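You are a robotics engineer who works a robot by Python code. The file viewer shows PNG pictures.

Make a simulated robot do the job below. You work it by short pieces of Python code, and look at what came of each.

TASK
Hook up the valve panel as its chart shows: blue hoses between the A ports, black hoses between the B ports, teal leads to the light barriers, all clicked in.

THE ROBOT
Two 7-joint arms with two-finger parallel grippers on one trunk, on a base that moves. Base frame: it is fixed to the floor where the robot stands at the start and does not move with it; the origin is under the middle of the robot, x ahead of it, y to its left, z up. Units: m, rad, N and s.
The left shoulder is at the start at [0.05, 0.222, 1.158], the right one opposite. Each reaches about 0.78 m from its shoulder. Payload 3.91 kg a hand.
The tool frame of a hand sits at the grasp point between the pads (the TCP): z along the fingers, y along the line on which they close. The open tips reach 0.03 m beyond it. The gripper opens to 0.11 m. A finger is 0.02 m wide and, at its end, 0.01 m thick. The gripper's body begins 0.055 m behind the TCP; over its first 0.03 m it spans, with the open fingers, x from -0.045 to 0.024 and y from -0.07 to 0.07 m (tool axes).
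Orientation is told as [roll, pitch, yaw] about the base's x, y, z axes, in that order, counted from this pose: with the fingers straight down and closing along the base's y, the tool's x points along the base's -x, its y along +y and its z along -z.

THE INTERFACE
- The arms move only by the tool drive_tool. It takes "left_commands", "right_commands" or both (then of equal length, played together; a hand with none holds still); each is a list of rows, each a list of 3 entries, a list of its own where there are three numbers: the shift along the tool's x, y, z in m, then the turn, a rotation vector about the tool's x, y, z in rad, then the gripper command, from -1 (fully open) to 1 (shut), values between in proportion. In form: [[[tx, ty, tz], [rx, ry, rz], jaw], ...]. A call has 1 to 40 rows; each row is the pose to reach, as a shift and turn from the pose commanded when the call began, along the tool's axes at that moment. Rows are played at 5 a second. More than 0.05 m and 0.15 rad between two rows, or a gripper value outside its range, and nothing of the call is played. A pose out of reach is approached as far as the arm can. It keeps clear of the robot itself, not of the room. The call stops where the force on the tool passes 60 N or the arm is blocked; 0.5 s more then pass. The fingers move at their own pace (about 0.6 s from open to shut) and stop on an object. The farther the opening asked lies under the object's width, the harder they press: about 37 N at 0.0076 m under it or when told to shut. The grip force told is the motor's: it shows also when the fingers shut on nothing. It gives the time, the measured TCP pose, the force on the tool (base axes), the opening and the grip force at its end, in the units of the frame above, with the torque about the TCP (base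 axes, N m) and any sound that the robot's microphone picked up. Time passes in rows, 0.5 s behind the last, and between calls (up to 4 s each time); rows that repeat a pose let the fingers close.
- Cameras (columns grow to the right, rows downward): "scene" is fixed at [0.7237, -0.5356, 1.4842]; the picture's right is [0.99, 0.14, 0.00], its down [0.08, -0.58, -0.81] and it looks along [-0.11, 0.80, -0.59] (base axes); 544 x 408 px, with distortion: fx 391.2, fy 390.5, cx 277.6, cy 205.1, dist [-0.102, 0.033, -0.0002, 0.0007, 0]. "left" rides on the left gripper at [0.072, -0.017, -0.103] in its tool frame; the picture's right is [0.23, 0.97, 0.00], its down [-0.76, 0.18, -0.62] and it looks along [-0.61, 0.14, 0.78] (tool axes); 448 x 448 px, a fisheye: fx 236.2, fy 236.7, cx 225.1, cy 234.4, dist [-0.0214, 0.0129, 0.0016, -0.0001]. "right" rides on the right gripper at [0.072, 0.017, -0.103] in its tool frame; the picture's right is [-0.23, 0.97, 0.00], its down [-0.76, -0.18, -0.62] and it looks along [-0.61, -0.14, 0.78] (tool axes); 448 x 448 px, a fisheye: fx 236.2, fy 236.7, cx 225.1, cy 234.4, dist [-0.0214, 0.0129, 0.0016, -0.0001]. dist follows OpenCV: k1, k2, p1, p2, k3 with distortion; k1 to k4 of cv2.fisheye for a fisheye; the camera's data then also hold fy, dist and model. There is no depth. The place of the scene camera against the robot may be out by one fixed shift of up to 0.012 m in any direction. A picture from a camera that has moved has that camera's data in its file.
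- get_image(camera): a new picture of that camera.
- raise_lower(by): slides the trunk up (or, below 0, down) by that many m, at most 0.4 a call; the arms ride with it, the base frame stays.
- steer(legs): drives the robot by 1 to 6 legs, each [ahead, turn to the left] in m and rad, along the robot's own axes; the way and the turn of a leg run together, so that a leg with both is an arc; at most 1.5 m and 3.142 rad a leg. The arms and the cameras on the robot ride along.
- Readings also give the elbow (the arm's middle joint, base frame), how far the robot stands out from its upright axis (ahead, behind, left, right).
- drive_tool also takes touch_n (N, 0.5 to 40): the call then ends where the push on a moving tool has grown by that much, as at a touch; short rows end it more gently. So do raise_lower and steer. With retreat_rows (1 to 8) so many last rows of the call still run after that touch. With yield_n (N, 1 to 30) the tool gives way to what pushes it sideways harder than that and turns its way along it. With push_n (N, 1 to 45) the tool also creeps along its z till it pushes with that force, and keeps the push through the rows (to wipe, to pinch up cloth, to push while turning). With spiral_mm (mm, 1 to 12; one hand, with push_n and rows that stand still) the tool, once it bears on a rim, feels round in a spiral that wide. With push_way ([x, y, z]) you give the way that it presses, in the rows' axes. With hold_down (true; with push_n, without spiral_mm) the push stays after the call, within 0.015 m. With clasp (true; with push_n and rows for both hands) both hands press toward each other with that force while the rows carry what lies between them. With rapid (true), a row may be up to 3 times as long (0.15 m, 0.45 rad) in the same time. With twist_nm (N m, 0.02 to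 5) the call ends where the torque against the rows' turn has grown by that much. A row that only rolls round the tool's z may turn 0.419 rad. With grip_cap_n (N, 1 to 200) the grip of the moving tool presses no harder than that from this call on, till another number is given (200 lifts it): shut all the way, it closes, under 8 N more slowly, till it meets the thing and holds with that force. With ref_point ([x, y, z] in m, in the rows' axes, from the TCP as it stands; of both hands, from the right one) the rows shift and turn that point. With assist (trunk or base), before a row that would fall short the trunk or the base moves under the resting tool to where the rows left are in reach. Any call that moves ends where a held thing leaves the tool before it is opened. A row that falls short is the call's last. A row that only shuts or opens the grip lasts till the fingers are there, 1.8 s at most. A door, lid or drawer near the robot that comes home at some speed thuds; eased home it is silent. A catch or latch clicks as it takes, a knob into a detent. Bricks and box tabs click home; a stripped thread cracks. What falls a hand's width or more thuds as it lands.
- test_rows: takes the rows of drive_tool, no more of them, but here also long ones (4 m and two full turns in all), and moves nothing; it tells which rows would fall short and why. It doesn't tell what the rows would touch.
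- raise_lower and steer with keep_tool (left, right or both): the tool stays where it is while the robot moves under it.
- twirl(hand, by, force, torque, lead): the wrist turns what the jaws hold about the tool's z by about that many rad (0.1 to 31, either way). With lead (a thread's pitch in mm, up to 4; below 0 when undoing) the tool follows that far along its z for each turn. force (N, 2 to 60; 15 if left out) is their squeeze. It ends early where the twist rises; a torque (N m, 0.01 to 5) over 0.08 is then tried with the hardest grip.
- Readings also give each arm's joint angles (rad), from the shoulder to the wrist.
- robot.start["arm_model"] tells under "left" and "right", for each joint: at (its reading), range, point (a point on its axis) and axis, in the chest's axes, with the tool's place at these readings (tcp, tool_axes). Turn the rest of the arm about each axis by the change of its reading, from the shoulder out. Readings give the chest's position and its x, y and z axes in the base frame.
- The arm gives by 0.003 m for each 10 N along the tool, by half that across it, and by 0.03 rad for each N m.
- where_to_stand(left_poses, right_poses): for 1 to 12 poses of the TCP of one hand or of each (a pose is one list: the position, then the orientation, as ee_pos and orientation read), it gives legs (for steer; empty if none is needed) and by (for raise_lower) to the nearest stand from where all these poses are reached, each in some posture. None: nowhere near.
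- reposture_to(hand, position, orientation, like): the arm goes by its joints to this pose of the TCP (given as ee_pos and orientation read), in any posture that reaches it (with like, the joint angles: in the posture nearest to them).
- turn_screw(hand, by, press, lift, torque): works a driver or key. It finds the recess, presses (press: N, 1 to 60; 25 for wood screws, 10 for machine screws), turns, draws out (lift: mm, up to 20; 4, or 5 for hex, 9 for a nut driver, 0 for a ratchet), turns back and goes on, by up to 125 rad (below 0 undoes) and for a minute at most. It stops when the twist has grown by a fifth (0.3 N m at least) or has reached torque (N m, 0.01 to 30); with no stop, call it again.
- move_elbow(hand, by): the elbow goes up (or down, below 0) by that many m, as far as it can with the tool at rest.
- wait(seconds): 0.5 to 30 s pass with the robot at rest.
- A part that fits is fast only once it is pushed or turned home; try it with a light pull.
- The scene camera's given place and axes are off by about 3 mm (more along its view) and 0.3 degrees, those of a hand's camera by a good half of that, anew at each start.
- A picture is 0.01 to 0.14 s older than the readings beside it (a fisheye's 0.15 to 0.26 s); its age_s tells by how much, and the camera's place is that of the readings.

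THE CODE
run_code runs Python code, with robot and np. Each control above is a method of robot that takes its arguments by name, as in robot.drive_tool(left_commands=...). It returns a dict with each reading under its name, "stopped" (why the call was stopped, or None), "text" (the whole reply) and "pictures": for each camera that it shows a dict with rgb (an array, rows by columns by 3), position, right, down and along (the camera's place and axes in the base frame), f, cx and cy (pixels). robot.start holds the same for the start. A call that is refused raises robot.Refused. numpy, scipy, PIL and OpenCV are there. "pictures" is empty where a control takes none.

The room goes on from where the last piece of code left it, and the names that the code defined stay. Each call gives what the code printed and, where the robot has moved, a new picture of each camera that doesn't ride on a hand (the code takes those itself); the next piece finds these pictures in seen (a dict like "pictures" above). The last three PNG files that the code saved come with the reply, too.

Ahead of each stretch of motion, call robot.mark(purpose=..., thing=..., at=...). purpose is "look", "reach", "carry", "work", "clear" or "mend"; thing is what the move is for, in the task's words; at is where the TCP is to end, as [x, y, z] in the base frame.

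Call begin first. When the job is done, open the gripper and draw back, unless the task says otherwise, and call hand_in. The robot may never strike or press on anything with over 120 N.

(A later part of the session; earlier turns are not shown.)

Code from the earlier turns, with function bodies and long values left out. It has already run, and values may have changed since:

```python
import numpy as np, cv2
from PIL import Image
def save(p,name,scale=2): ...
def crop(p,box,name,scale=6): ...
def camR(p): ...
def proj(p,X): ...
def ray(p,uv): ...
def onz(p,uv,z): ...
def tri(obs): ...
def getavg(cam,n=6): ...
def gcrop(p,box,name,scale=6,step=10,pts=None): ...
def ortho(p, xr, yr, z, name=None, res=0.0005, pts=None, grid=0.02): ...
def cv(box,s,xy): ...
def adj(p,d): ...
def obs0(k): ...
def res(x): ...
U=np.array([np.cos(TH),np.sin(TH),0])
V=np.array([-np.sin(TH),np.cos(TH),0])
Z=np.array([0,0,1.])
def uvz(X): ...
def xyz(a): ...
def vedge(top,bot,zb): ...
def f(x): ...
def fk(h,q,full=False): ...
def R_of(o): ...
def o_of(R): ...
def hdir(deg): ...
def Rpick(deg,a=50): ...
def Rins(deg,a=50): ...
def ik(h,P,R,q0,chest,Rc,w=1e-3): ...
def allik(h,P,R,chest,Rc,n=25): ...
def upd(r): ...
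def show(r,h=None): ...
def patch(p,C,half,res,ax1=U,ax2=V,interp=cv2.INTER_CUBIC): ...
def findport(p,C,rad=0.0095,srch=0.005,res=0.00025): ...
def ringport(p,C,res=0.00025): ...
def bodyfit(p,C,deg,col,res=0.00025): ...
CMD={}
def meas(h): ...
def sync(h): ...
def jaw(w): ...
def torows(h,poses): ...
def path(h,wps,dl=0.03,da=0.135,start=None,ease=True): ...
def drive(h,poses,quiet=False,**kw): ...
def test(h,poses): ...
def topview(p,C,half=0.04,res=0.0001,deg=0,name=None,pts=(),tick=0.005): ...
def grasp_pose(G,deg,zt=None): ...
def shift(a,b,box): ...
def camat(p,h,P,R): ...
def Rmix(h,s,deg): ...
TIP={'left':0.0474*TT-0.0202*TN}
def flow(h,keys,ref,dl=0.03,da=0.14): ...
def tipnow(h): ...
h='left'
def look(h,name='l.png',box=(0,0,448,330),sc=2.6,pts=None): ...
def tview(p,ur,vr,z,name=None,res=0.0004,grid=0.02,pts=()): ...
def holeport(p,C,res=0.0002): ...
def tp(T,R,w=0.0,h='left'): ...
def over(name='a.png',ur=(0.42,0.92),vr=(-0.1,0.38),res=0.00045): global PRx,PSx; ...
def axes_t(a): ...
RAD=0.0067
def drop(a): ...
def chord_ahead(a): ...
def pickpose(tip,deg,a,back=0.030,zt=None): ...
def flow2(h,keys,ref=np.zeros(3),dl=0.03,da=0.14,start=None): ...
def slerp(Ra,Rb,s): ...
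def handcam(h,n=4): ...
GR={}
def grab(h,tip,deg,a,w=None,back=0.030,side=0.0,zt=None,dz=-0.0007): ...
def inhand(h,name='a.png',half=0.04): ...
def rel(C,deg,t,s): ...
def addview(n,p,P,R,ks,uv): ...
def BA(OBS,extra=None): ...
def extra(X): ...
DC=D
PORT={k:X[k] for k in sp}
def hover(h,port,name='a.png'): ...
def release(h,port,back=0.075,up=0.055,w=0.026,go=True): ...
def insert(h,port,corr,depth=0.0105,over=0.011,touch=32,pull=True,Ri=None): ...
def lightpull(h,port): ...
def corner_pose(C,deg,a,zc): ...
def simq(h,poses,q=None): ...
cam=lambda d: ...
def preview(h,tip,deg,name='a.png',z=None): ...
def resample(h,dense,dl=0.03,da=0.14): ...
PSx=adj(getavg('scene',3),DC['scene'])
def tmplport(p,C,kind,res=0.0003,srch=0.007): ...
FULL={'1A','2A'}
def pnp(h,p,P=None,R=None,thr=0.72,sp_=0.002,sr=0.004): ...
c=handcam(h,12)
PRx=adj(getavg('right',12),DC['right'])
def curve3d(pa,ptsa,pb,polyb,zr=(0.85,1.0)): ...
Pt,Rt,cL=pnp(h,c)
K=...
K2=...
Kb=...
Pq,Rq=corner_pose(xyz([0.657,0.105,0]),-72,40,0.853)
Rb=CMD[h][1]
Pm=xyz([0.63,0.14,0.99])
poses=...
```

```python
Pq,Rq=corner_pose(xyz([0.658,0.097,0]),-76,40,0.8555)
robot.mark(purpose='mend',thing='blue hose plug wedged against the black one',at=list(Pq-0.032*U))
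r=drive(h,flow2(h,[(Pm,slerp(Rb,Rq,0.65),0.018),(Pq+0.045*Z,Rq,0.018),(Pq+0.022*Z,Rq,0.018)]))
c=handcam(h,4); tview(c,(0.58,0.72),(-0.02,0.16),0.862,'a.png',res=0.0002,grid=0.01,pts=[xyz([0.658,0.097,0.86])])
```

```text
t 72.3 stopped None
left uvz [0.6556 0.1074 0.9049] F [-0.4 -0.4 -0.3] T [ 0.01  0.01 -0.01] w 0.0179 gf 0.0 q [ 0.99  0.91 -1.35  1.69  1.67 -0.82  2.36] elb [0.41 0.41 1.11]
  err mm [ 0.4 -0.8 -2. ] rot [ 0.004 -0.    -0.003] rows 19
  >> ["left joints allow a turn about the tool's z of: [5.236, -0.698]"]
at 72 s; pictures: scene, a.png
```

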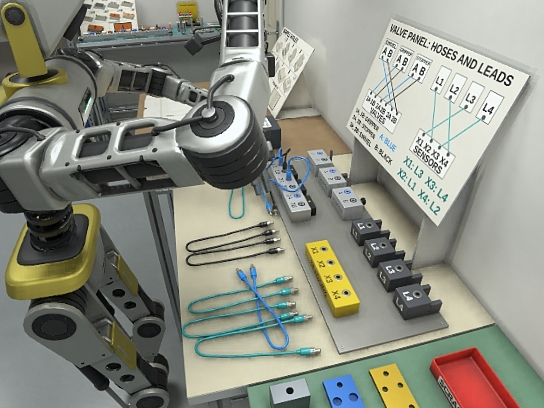

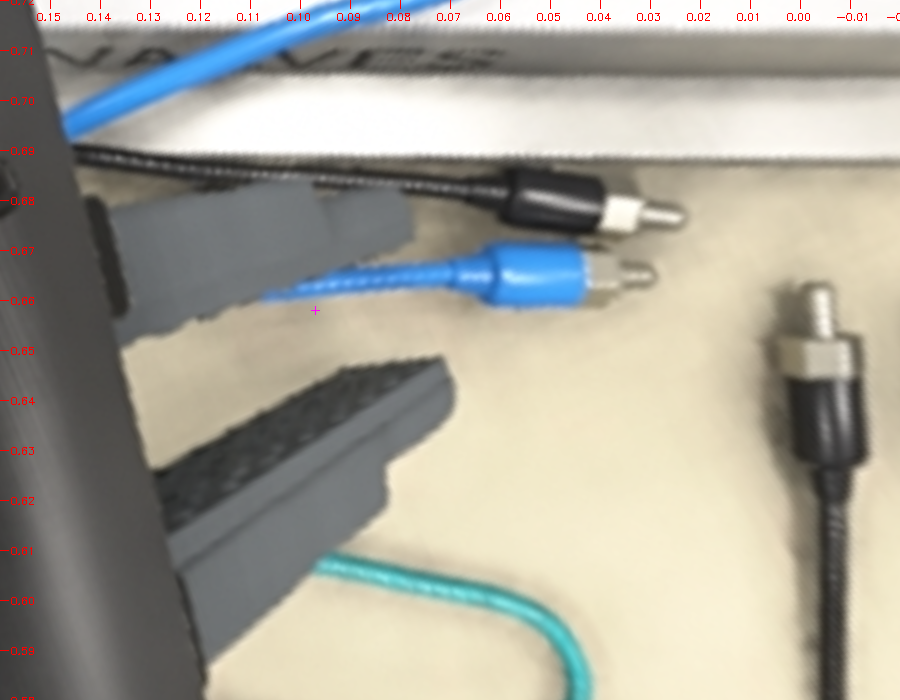

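```python
P0=Pq+0.002*U+0.001*Z
ps=path(h,[(P0+0.010*Z,Rq,0.018),(P0-0.003*U+0.001*Z,Rq,0.018),(P0-0.018*U,Rq,0.018),(P0-0.036*U,Rq,0.018)],dl=0.009)
r=drive(h,ps,touch_n=6)
c=handcam(h,4); tview(c,(0.58,0.72),(-0.02,0.16),0.8565,'a.png',res=0.0002,grid=0.01)
```

```text
t 75.0 stopped None
left uvz [0.6202 0.1083 0.8854] F [-0.6 -0.1 -0.6] T [0.04 0.   0.03] w 0.0179 gf 0.2 q [ 0.92  0.97 -1.36  1.79  1.6  -0.74  2.4 ] elb [0.39 0.42 1.11]
  err mm [-0.9  0.1 -0.5] rot [0.001 0.    0.001] rows 8
  >> ["left joints allow a turn about the tool's z of: [5.411, -0.524]"]
at 75 s; pictures: scene, a.png
```

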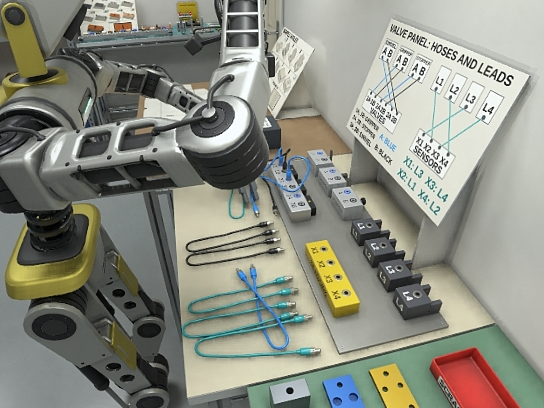

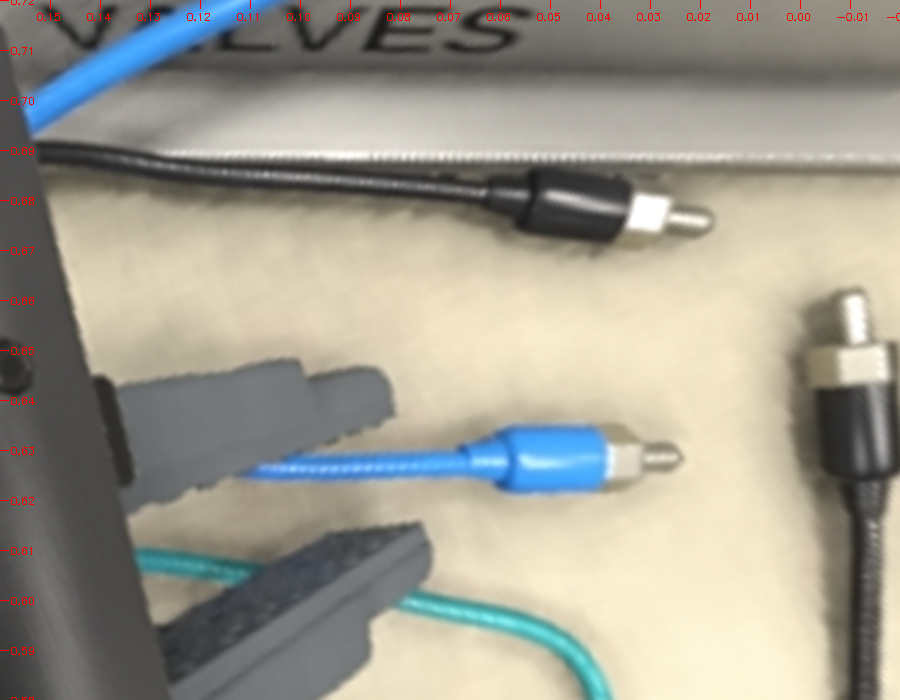

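```python
tip=xyz([0.629,0.025,0.8565]); Pg,Rg=pickpose(tip,-89,50,0.031)
robot.mark(purpose='reach',thing='blue hose plug',at=list(Pg))
P0=CMD[h][0]
r=drive(h,flow2(h,[(P0+xyz([0.005,-0.008,0.012]),slerp(Rq,Rg,0.4),0.022),(Pg+0.02*Z,Rg,0.023)],dl=0.018))
c=preview(h,tip,-89)
PRx=adj(getavg('right',6),DC['right']); gcrop(PRx,(285,105,345,150),'b.png',12,5,pts=[tip])
```

```text
t 76.4 stopped None
left uvz [0.628  0.0708 0.8955] F [-0.4  0.6  0.6] T [ 0.06 -0.   -0.01] w 0.023 gf 0.0 q [ 0.86  0.84 -1.26  1.62  1.91 -0.86  1.95] elb [0.41 0.4  1.08]
  err mm [-0.1 -0.6 -1.2] rot [ 0.001  0.003 -0.003] rows 5
  >> ["left joints allow a turn about the tool's z of: [4.887, -1.571]"]
hand-cmd [-0.3 -0.8 -0.7]
at 76 s; pictures: scene, a.png, b.png
```

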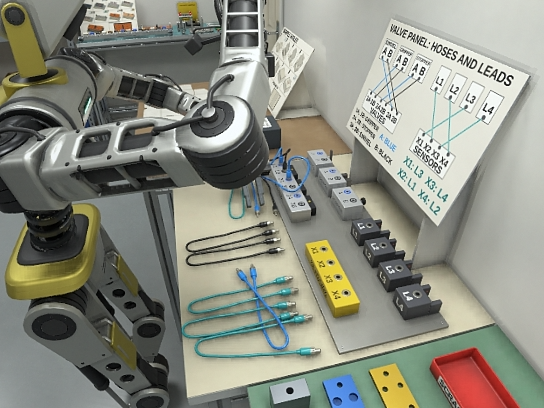

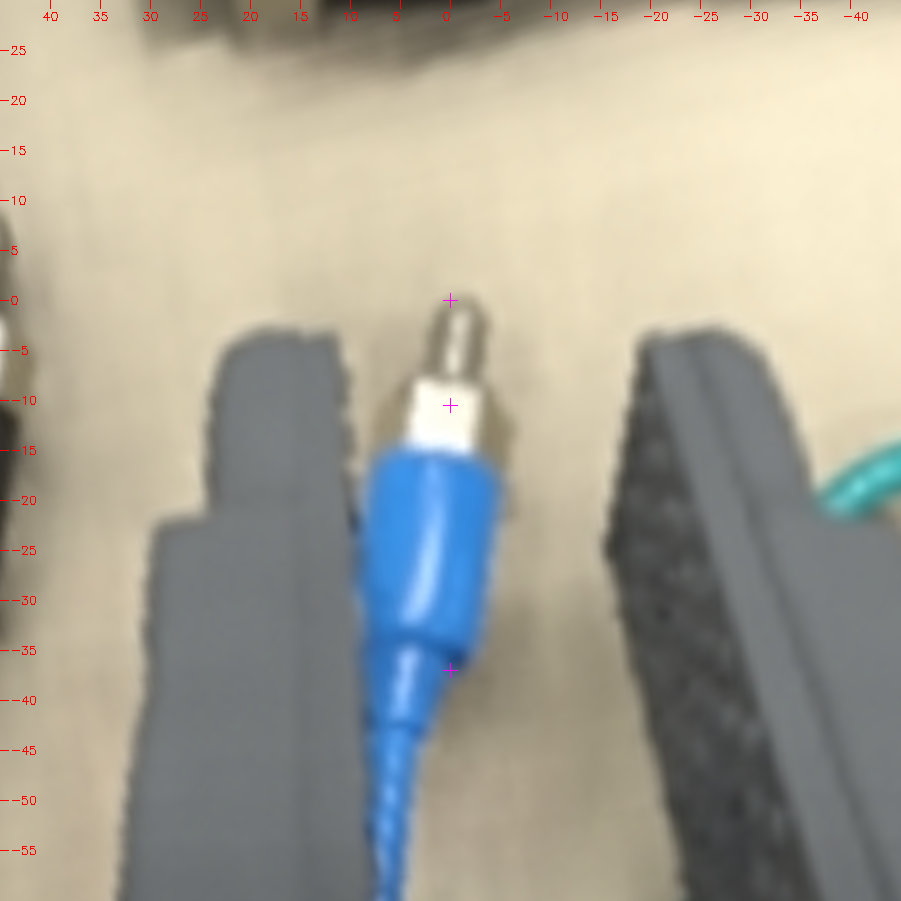

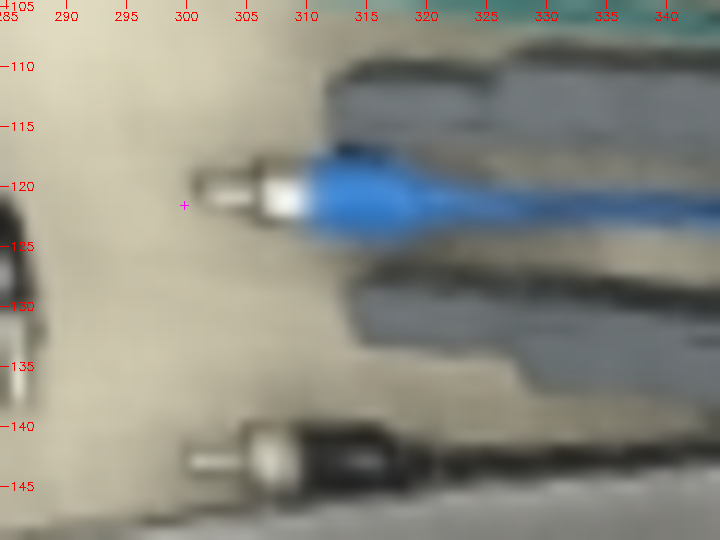

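```python
tip=rel(tip,-89,1.0,-1.5)
r=grab(h,tip,-97,50,w=0.024,back=0.029); p=inhand(h)
PRx=adj(getavg('right',6),DC['right']); gcrop(PRx,(285,105,345,150),'b.png',12,5,pts=[tipnow(h)])
```

```text
t 77.6 stopped None
left uvz [0.6332 0.0684 0.8769] F [-1.6  1.9  5.3] T [-0.03 -0.03 -0.01] w 0.0228 gf 0.0 q [ 0.86  0.74 -1.24  1.46  1.97 -1.    1.76] elb [0.42 0.37 1.07]
  err mm [0.3 0.4 0.9] rot [-0.     0.001  0.002] rows 5
  >> ["left joints allow a turn about the tool's z of: [4.712, -1.745]"]
t 78.2 stopped None
left uvz [0.6329 0.0686 0.8769] F [-1.1  0.9  5.4] T [-0.06  0.04 -0.02] w 0.0121 gf 37.4 q [ 0.86  0.74 -1.24  1.46  1.97 -1.    1.75] elb [0.43 0.37 1.07]
  err mm [-0.   0.6  0.9] rot [-0.005  0.001 -0.001] rows 1
  >> ["left joints allow a turn about the tool's z of: [4.712, -1.745]"]
at 78 s; pictures: scene, a.png, b.png
```

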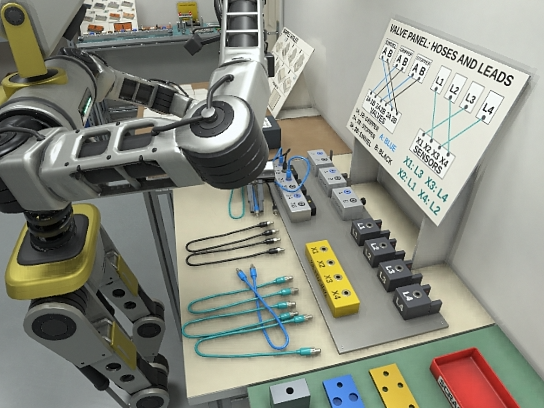

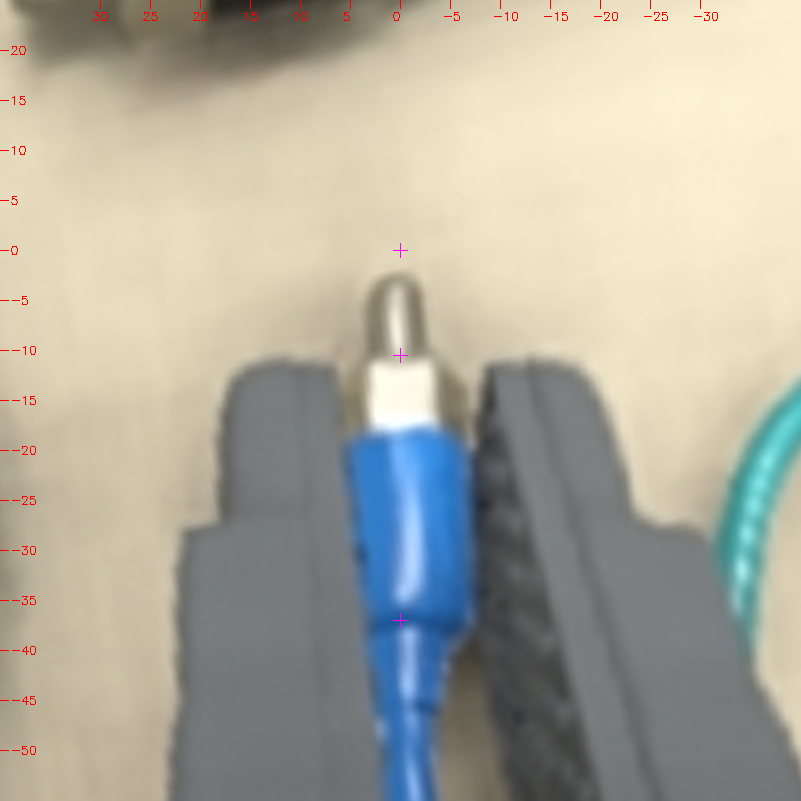

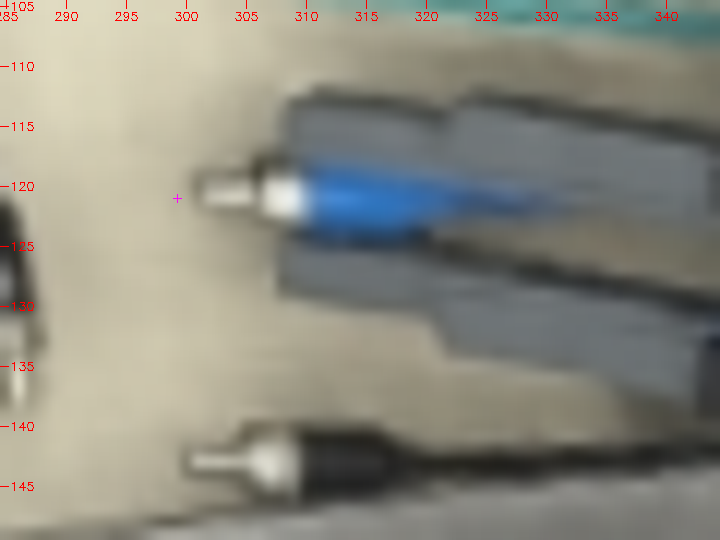

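```python
g=GR[h]; TIP[h]=TIP[h]-0.0013*g['tt']-0.0013*g['tn']; g['a']=57; g['tt'],g['tn']=axes_t(57)
Ri=Rins(0,57); T0=tipnow(h); Rb=CMD[h][1]; Pp=PORT['GA']
keys=[(T0+0.04*Z+0.004*V,slerp(Rb,Ri,0.05),0),(xyz([0.635,0.075,0.97]),slerp(Rb,Ri,0.45),0),(xyz([0.69,0.145,1.01]),slerp(Rb,Ri,0.9),0),(xyz([0.79,0.15,1.0]),Ri,0),(Pp+0.05*Z-0.008*U+0.003*V,Ri,0),(Pp+0.014*Z,Ri,0)]
poses=flow2(h,keys,TIP[h]); test(h,poses)
robot.mark(purpose='carry',thing='blue hose plug to GRIPPER A',at=list(poses[-1][0]))
k=[i for i,p in enumerate(poses) if uvz(p[0]+p[1]@TIP[h])[0]>0.765][0]; print(k,len(poses))
r=drive(h,poses[:k+1]); rest=poses[k+1:]
over(); c=handcam(h,4); gcrop(c,(0,0,448,330),'l.png',2.6,20); gcrop(PSx,(220,100,340,220),'b.png',8)
```

```text
23 every row is in reach
16 23
t 82.1 stopped None
left uvz [0.7735 0.1507 1.0471] F [-0.6  0.4  0.3] T [ 0.01 -0.01  0.04] w 0.0121 gf 37.2 q [ 1.46  0.72 -1.48  1.65  1.02 -1.26  1.  ] elb [0.48 0.37 1.2 ]
  err mm [-0.2  0.7  1.7] rot [0.001 0.001 0.002] rows 17
  >> ["left joints allow a turn about the tool's z of: [4.189, -3.142]"]
at 85 s; pictures: scene, a.png, l.png, b.png
```

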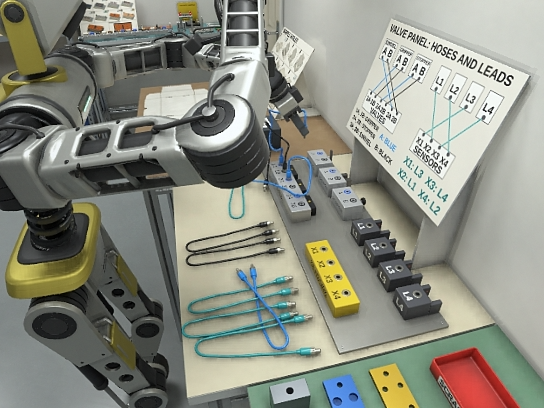

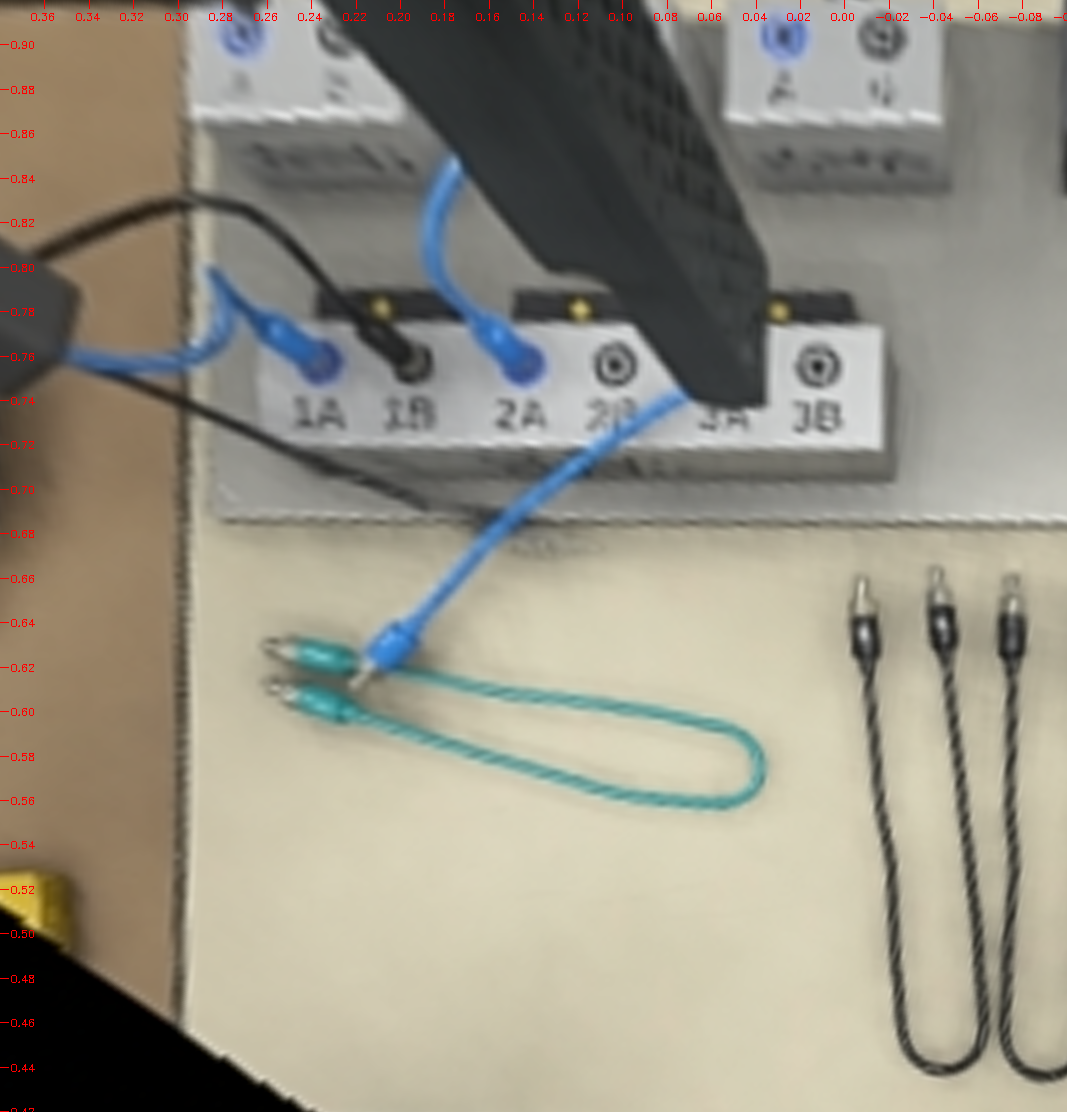

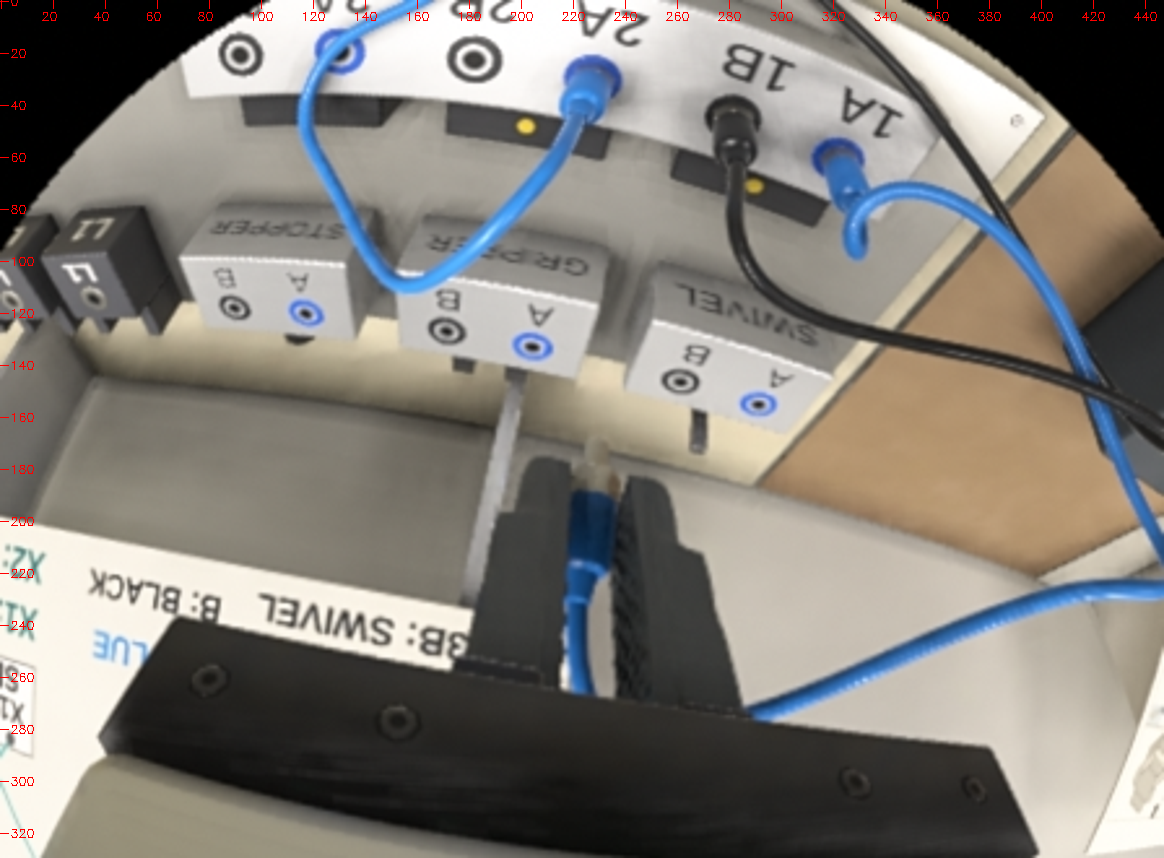

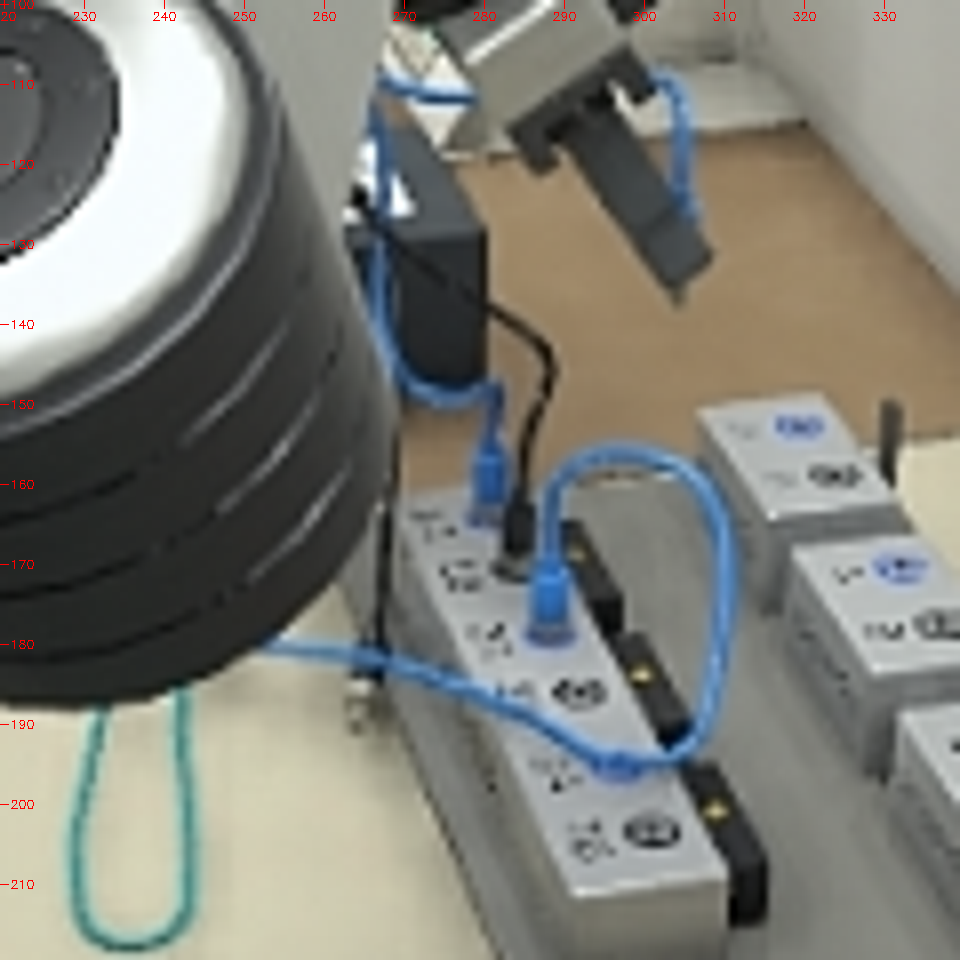

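```python
Pt,Rt,cc_=pnp(h,c); T=Pt+Rt@TIP[h]; ax=Rt@GR[h]['tt']
i1=gcrop(PSx,(290,108,320,145),None,22,5,pts=[T,T-0.037*ax,T-0.055*ax])
r=drive(h,rest[:-2]+[(rest[-2][0],)+rest[-2][1:],rest[-1]])
c=hover(h,'GA'); Pt,Rt,cc_=pnp(h,c); T=Pt+Rt@TIP[h]; ax=Rt@GR[h]['tt']; print(uvz(T-Pp)*1000)
PSx=adj(getavg('scene',4),DC['scene']); i2=gcrop(PSx,(315,140,345,177),None,22,5,pts=[T,T-0.037*ax,T-0.055*ax,Pp]); Image.fromarray(np.hstack([i1,i2])).save('b.png')
```

```text
pnp [('2B', 0.98), ('WA', 0.89), ('WB', 0.93), ('GA', 0.91), ('GB', 0.94), ('SA', 0.91), ('SB', 0.91), ('L1', 0.73)] vs cmd mm [-1.   0.9 -1.2] mrad [-1.5  1.6  2.8] res [0.02 0.01 0.03 0.02 0.05 0.04 0.04 0.47] sd [0.5 0.4 0.5]
t 86.1 stopped None
left uvz [0.8509 0.1254 0.9584] F [-0.7  0.2 -1.1] T [-0.02  0.01  0.02] w 0.0127 gf 37.0 q [ 1.36  0.43 -1.54  1.13  1.   -1.02  0.85] elb [0.52 0.29 1.16]
  err mm [-1.  -0.  -1.2] rot [-0.001 -0.     0.003] rows 6
  >> ["left joints allow a turn about the tool's z of: [4.014, -3.142]"]
tip-port [-1.0314  0.2207 12.9437]
pnp [('WA', 0.84), ('WB', 0.91), ('GA', 0.93), ('GB', 0.96), ('SA', 0.92), ('SB', 0.91)] vs cmd mm [-1.8  0.5 -2.5] mrad [-1.   0.4  2.1] res [0.06 0.05 0.08 0.03 0.04 0.04] sd [0.3 0.2 0.2]
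[-1.807   0.5182 11.5382]
at 87 s; pictures: scene, l.png, a.png, b.png
```

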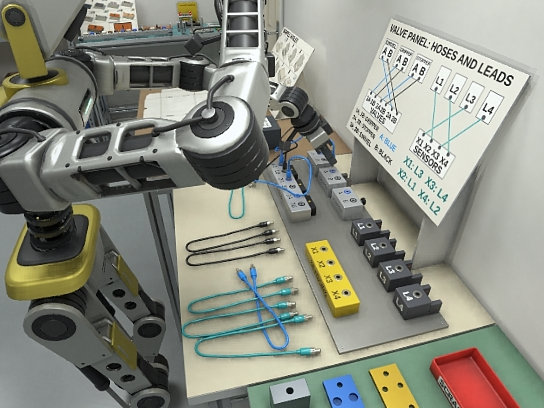

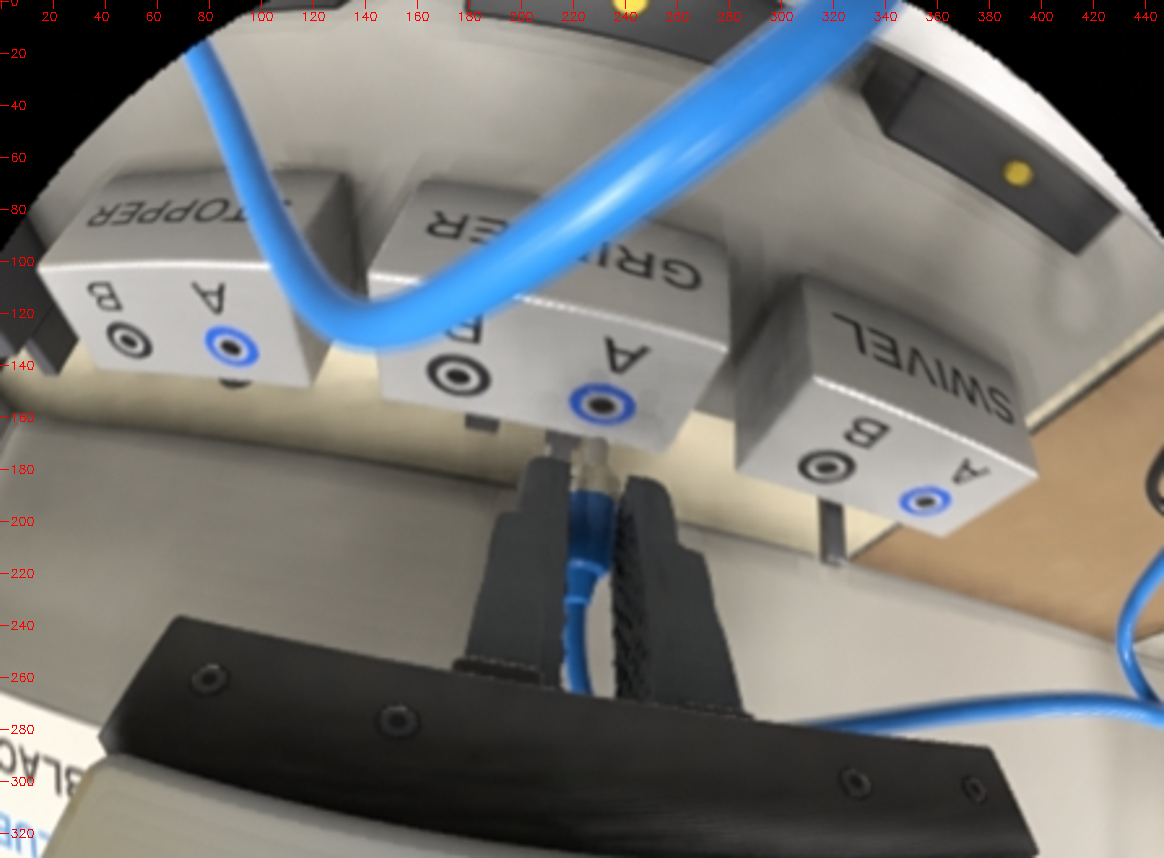

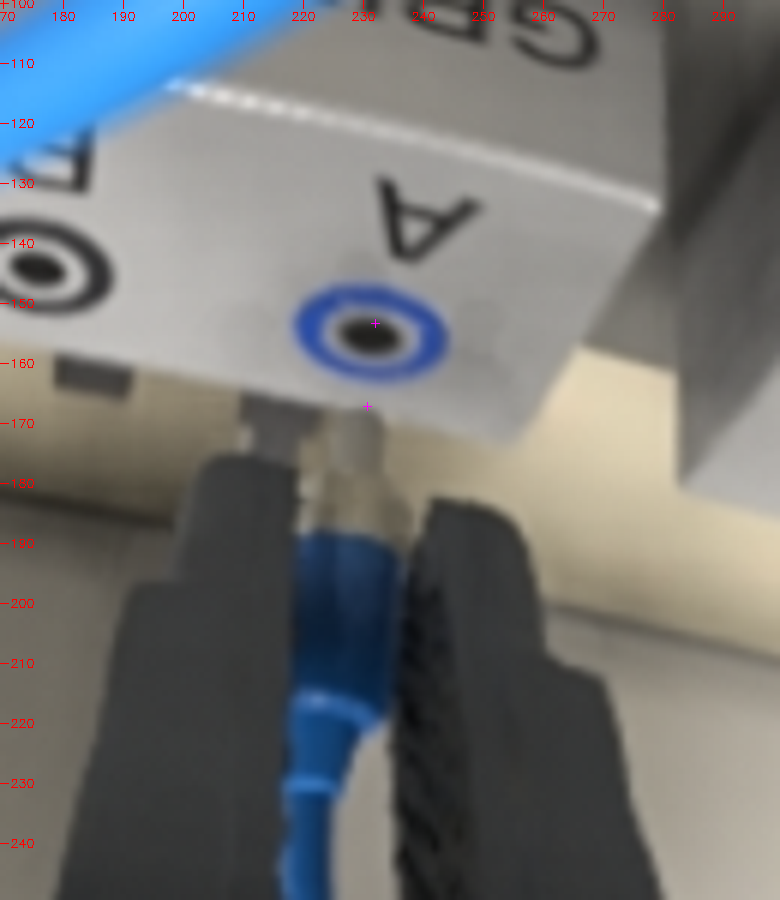

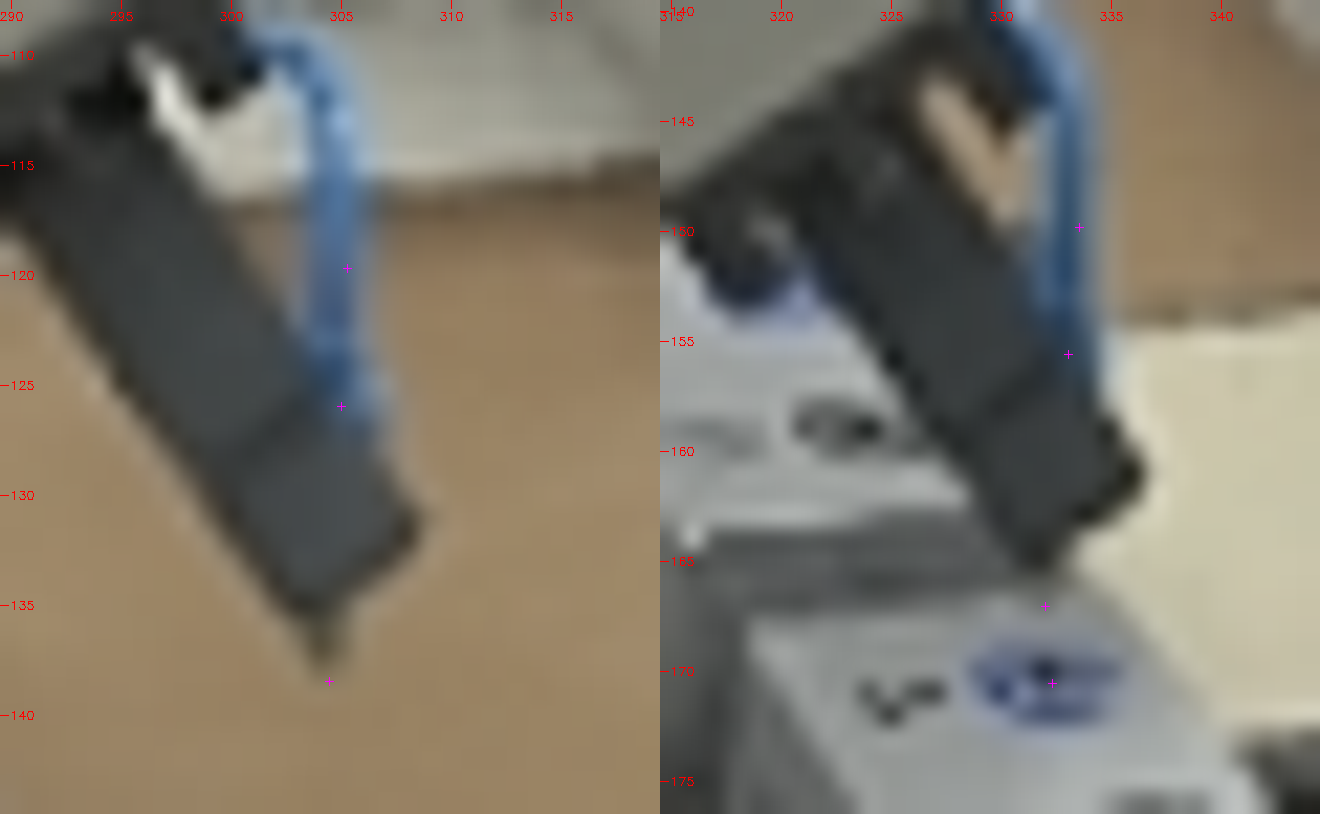

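```python
ok=insert(h,'GA',0.0019*U+0.0003*V,touch=26,over=0.009); print(ok)
gcrop(getavg(h,4),(170,100,300,250),'a.png',6,10)
```

```text
t 89.5 stopped None
left uvz [0.8525 0.1266 0.9342] F [-3.3  2.4 13.2] T [ 0.18  0.01 -0.01] w 0.0127 gf 36.7 q [ 1.31  0.41 -1.54  1.07  0.96 -0.96  0.85] elb [0.52 0.29 1.15]
  err mm [-1.3  0.9  8.1] rot [-0.002 -0.009  0.003] rows 12
  >> ["left joints allow a turn about the tool's z of: [4.014, -3.142]", 'heard: snap']
PRESS tip-port [  1.    1.1 -11.3] snap True
t 90.5 stopped None
left uvz [0.8528 0.1266 0.9343] F [ 0.8 -1.6 -3.8] T [-0.09 -0.01  0.01] w 0.0127 gf 37.3 q [ 1.31  0.41 -1.54  1.08  0.97 -0.98  0.84] elb [0.52 0.29 1.15]
  err mm [-0.3  0.5 -4.9] rot [-0.002  0.004  0.002] rows 4
  >> ["left joints allow a turn about the tool's z of: [4.014, -3.142]"]
PULL F -3.8 rise mm 0.1 tip-port [  0.7   1.2 -11.4]
True
at 91 s; pictures: scene, a.png
```

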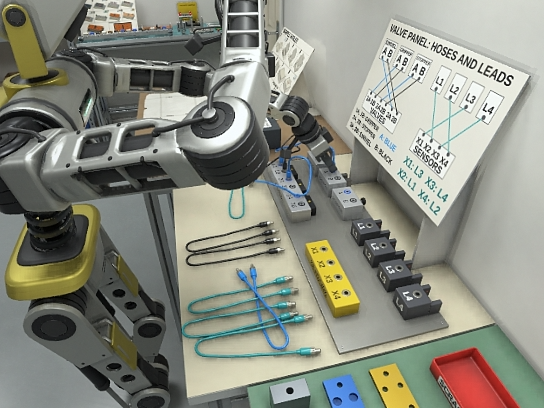

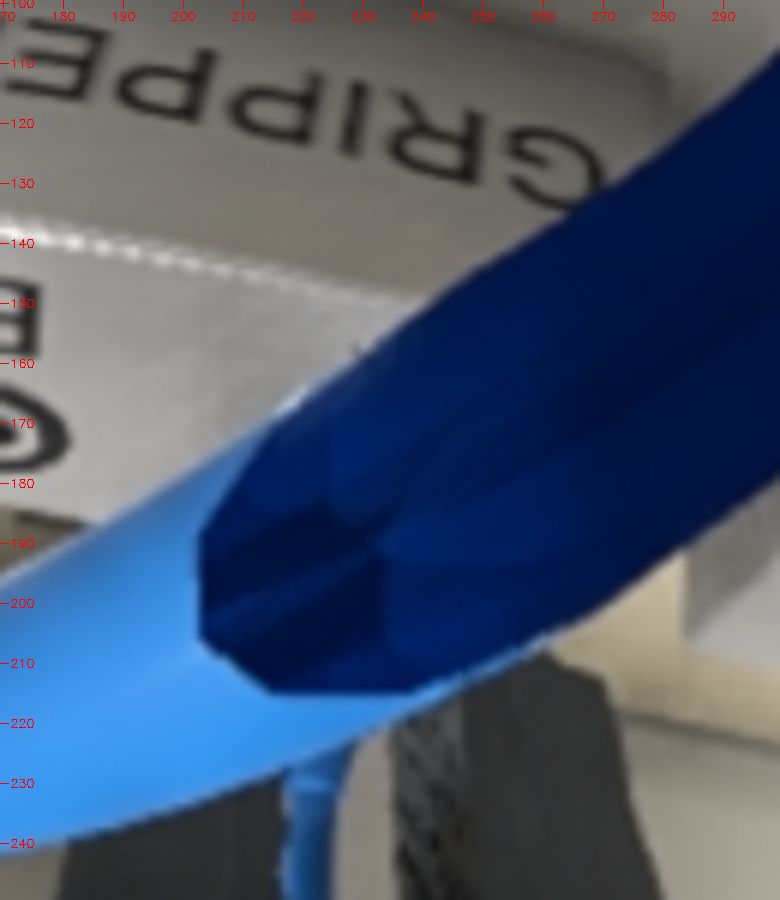

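```python
FULL.add('GA')
def release(h,port,back=0.075,up=0.055,w=0.024,go=True,first=(0.02,0.012)):
    Pn=GR[h]['Pn']; Ri=CMD[h][1]; d=Ri[:,2]*[1,1,0]; d/=np.linalg.norm(d)
    robot.mark(purpose='clear',thing='plug in '+port,at=list(Pn-back*d+up*Z))
    ps=[(Pn,Ri,w),(Pn,Ri,w)]+path(h,[(Pn-first[0]*d+first[1]*Z,Ri,w),(Pn-back*d+up*Z,Ri,w)],dl=0.022,start=(Pn,Ri,w))
    return drive(h,ps) if go else ps
r=release(h,'GA',back=0.10,up=0.115,first=(0.018,0.025))
over(); c=handcam(h,4); gcrop(c,(0,0,448,330),'l.png',2.6,20); gcrop(PSx,(220,100,350,220),'b.png',8)
```

```text
t 92.9 stopped None
left uvz [0.7516 0.1265 1.0492] F [-0.1  0.2  0.3] T [0.01 0.01 0.01] w 0.0245 gf 0.1 q [ 1.48  0.7  -1.49  1.74  1.   -1.31  1.09] elb [0.49 0.37 1.2 ]
  err mm [-1.5  0.4 -0.4] rot [-0.001  0.001  0.004] rows 10
  >> ["left joints allow a turn about the tool's z of: [4.363, -3.142]"]
at 93 s; pictures: scene, a.png, l.png, b.png
```

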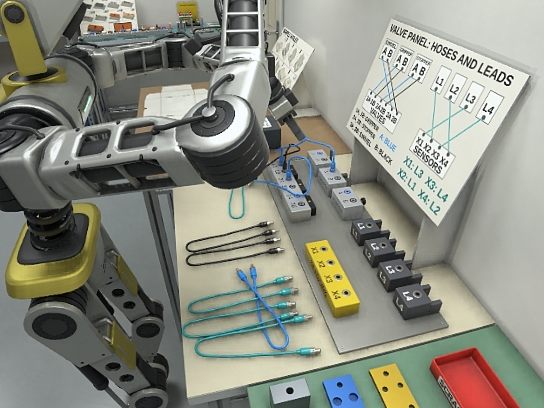

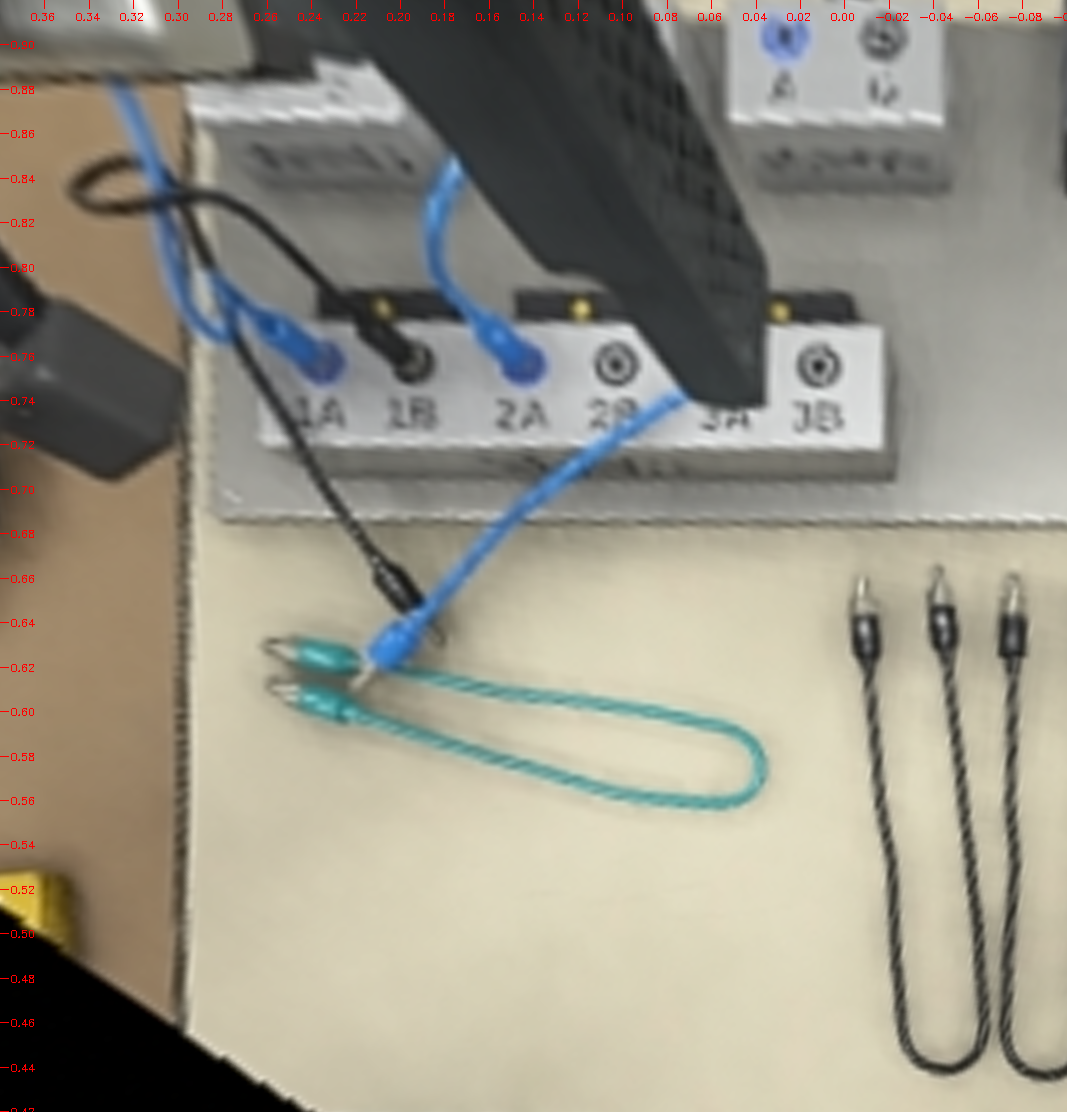

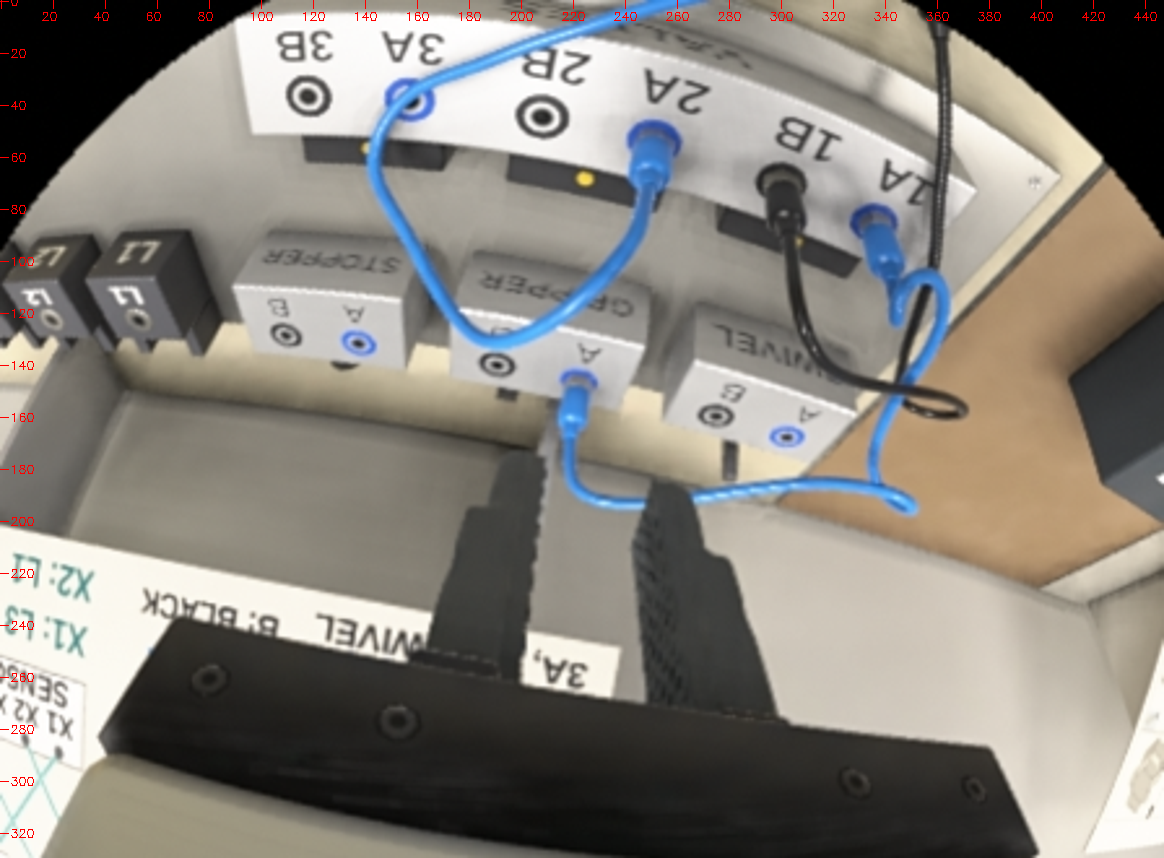

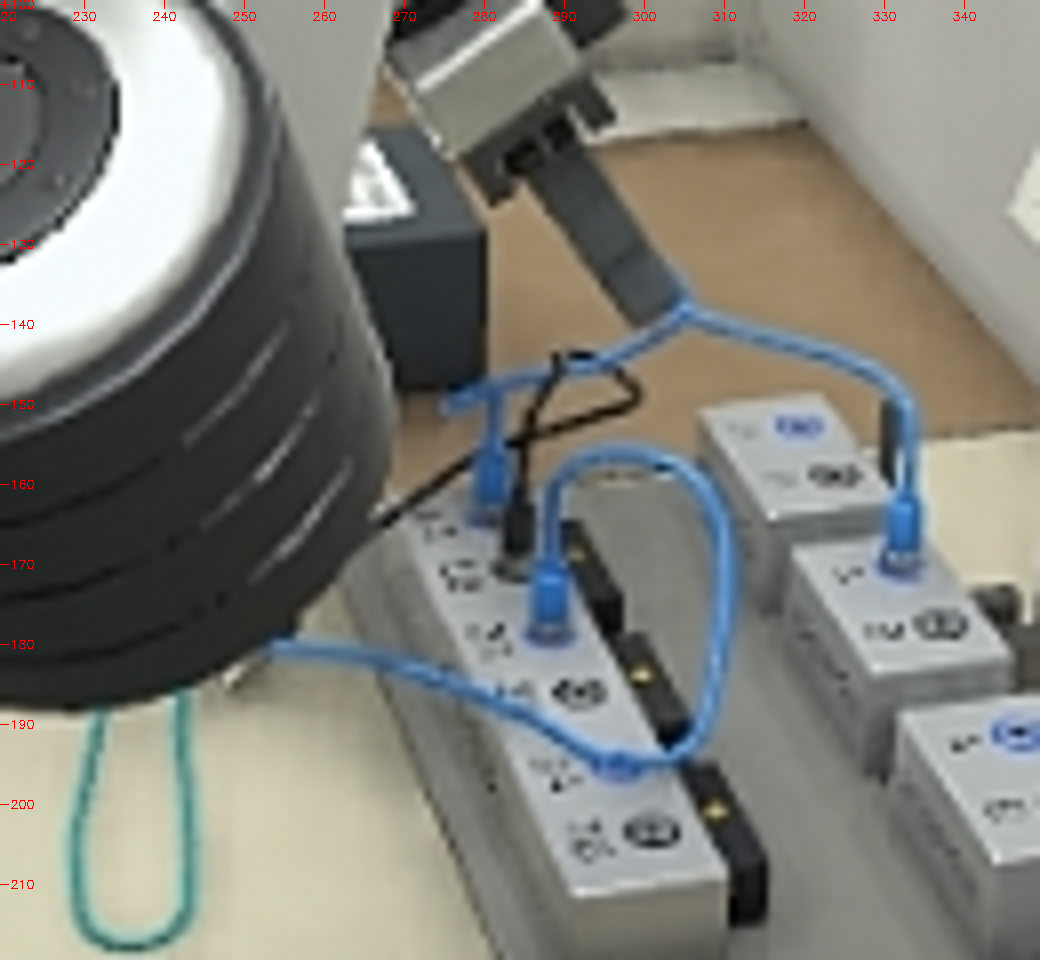

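```python
tip=xyz([0.610,0.212,0.872]); a=36
Pg,Rg=pickpose(tip,138,a,0.031,zt=0.872-RAD); Rb=CMD[h][1]
robot.mark(purpose='reach',thing='second blue hose plug',at=list(Pg))
poses=flow2(h,[(xyz([0.68,0.16,1.02]),slerp(Rb,Rg,0.55),0.026),(Pg+0.07*Z,Rg,0.026),(Pg+0.045*Z,Rg,0.026)]); test(h,poses)
r=drive(h,poses)
c=handcam(h,6); gcrop(c,(100,100,340,300),'l.png',4.5,10)
PRx=adj(getavg('right',8),DC['right']); gcrop(PRx,(345,95,410,150),'b.png',14,5)
```

```text
13 every row is in reach
t 95.9 stopped None
left uvz [0.6407 0.1842 0.9396] F [0.2 0.9 1.3] T [ 0.    0.01 -0.01] w 0.0252 gf 0.1 q [ 1.51  0.41 -1.92  1.22  1.69 -1.83  0.07] elb [0.52 0.29 1.19]
  err mm [-1.1  0.8 -0.8] rot [-0.002  0.001 -0.001] rows 13
  >> ["left joints allow a turn about the tool's z of: [2.967, -2.967]"]
at 96 s; pictures: scene, l.png, b.png
```

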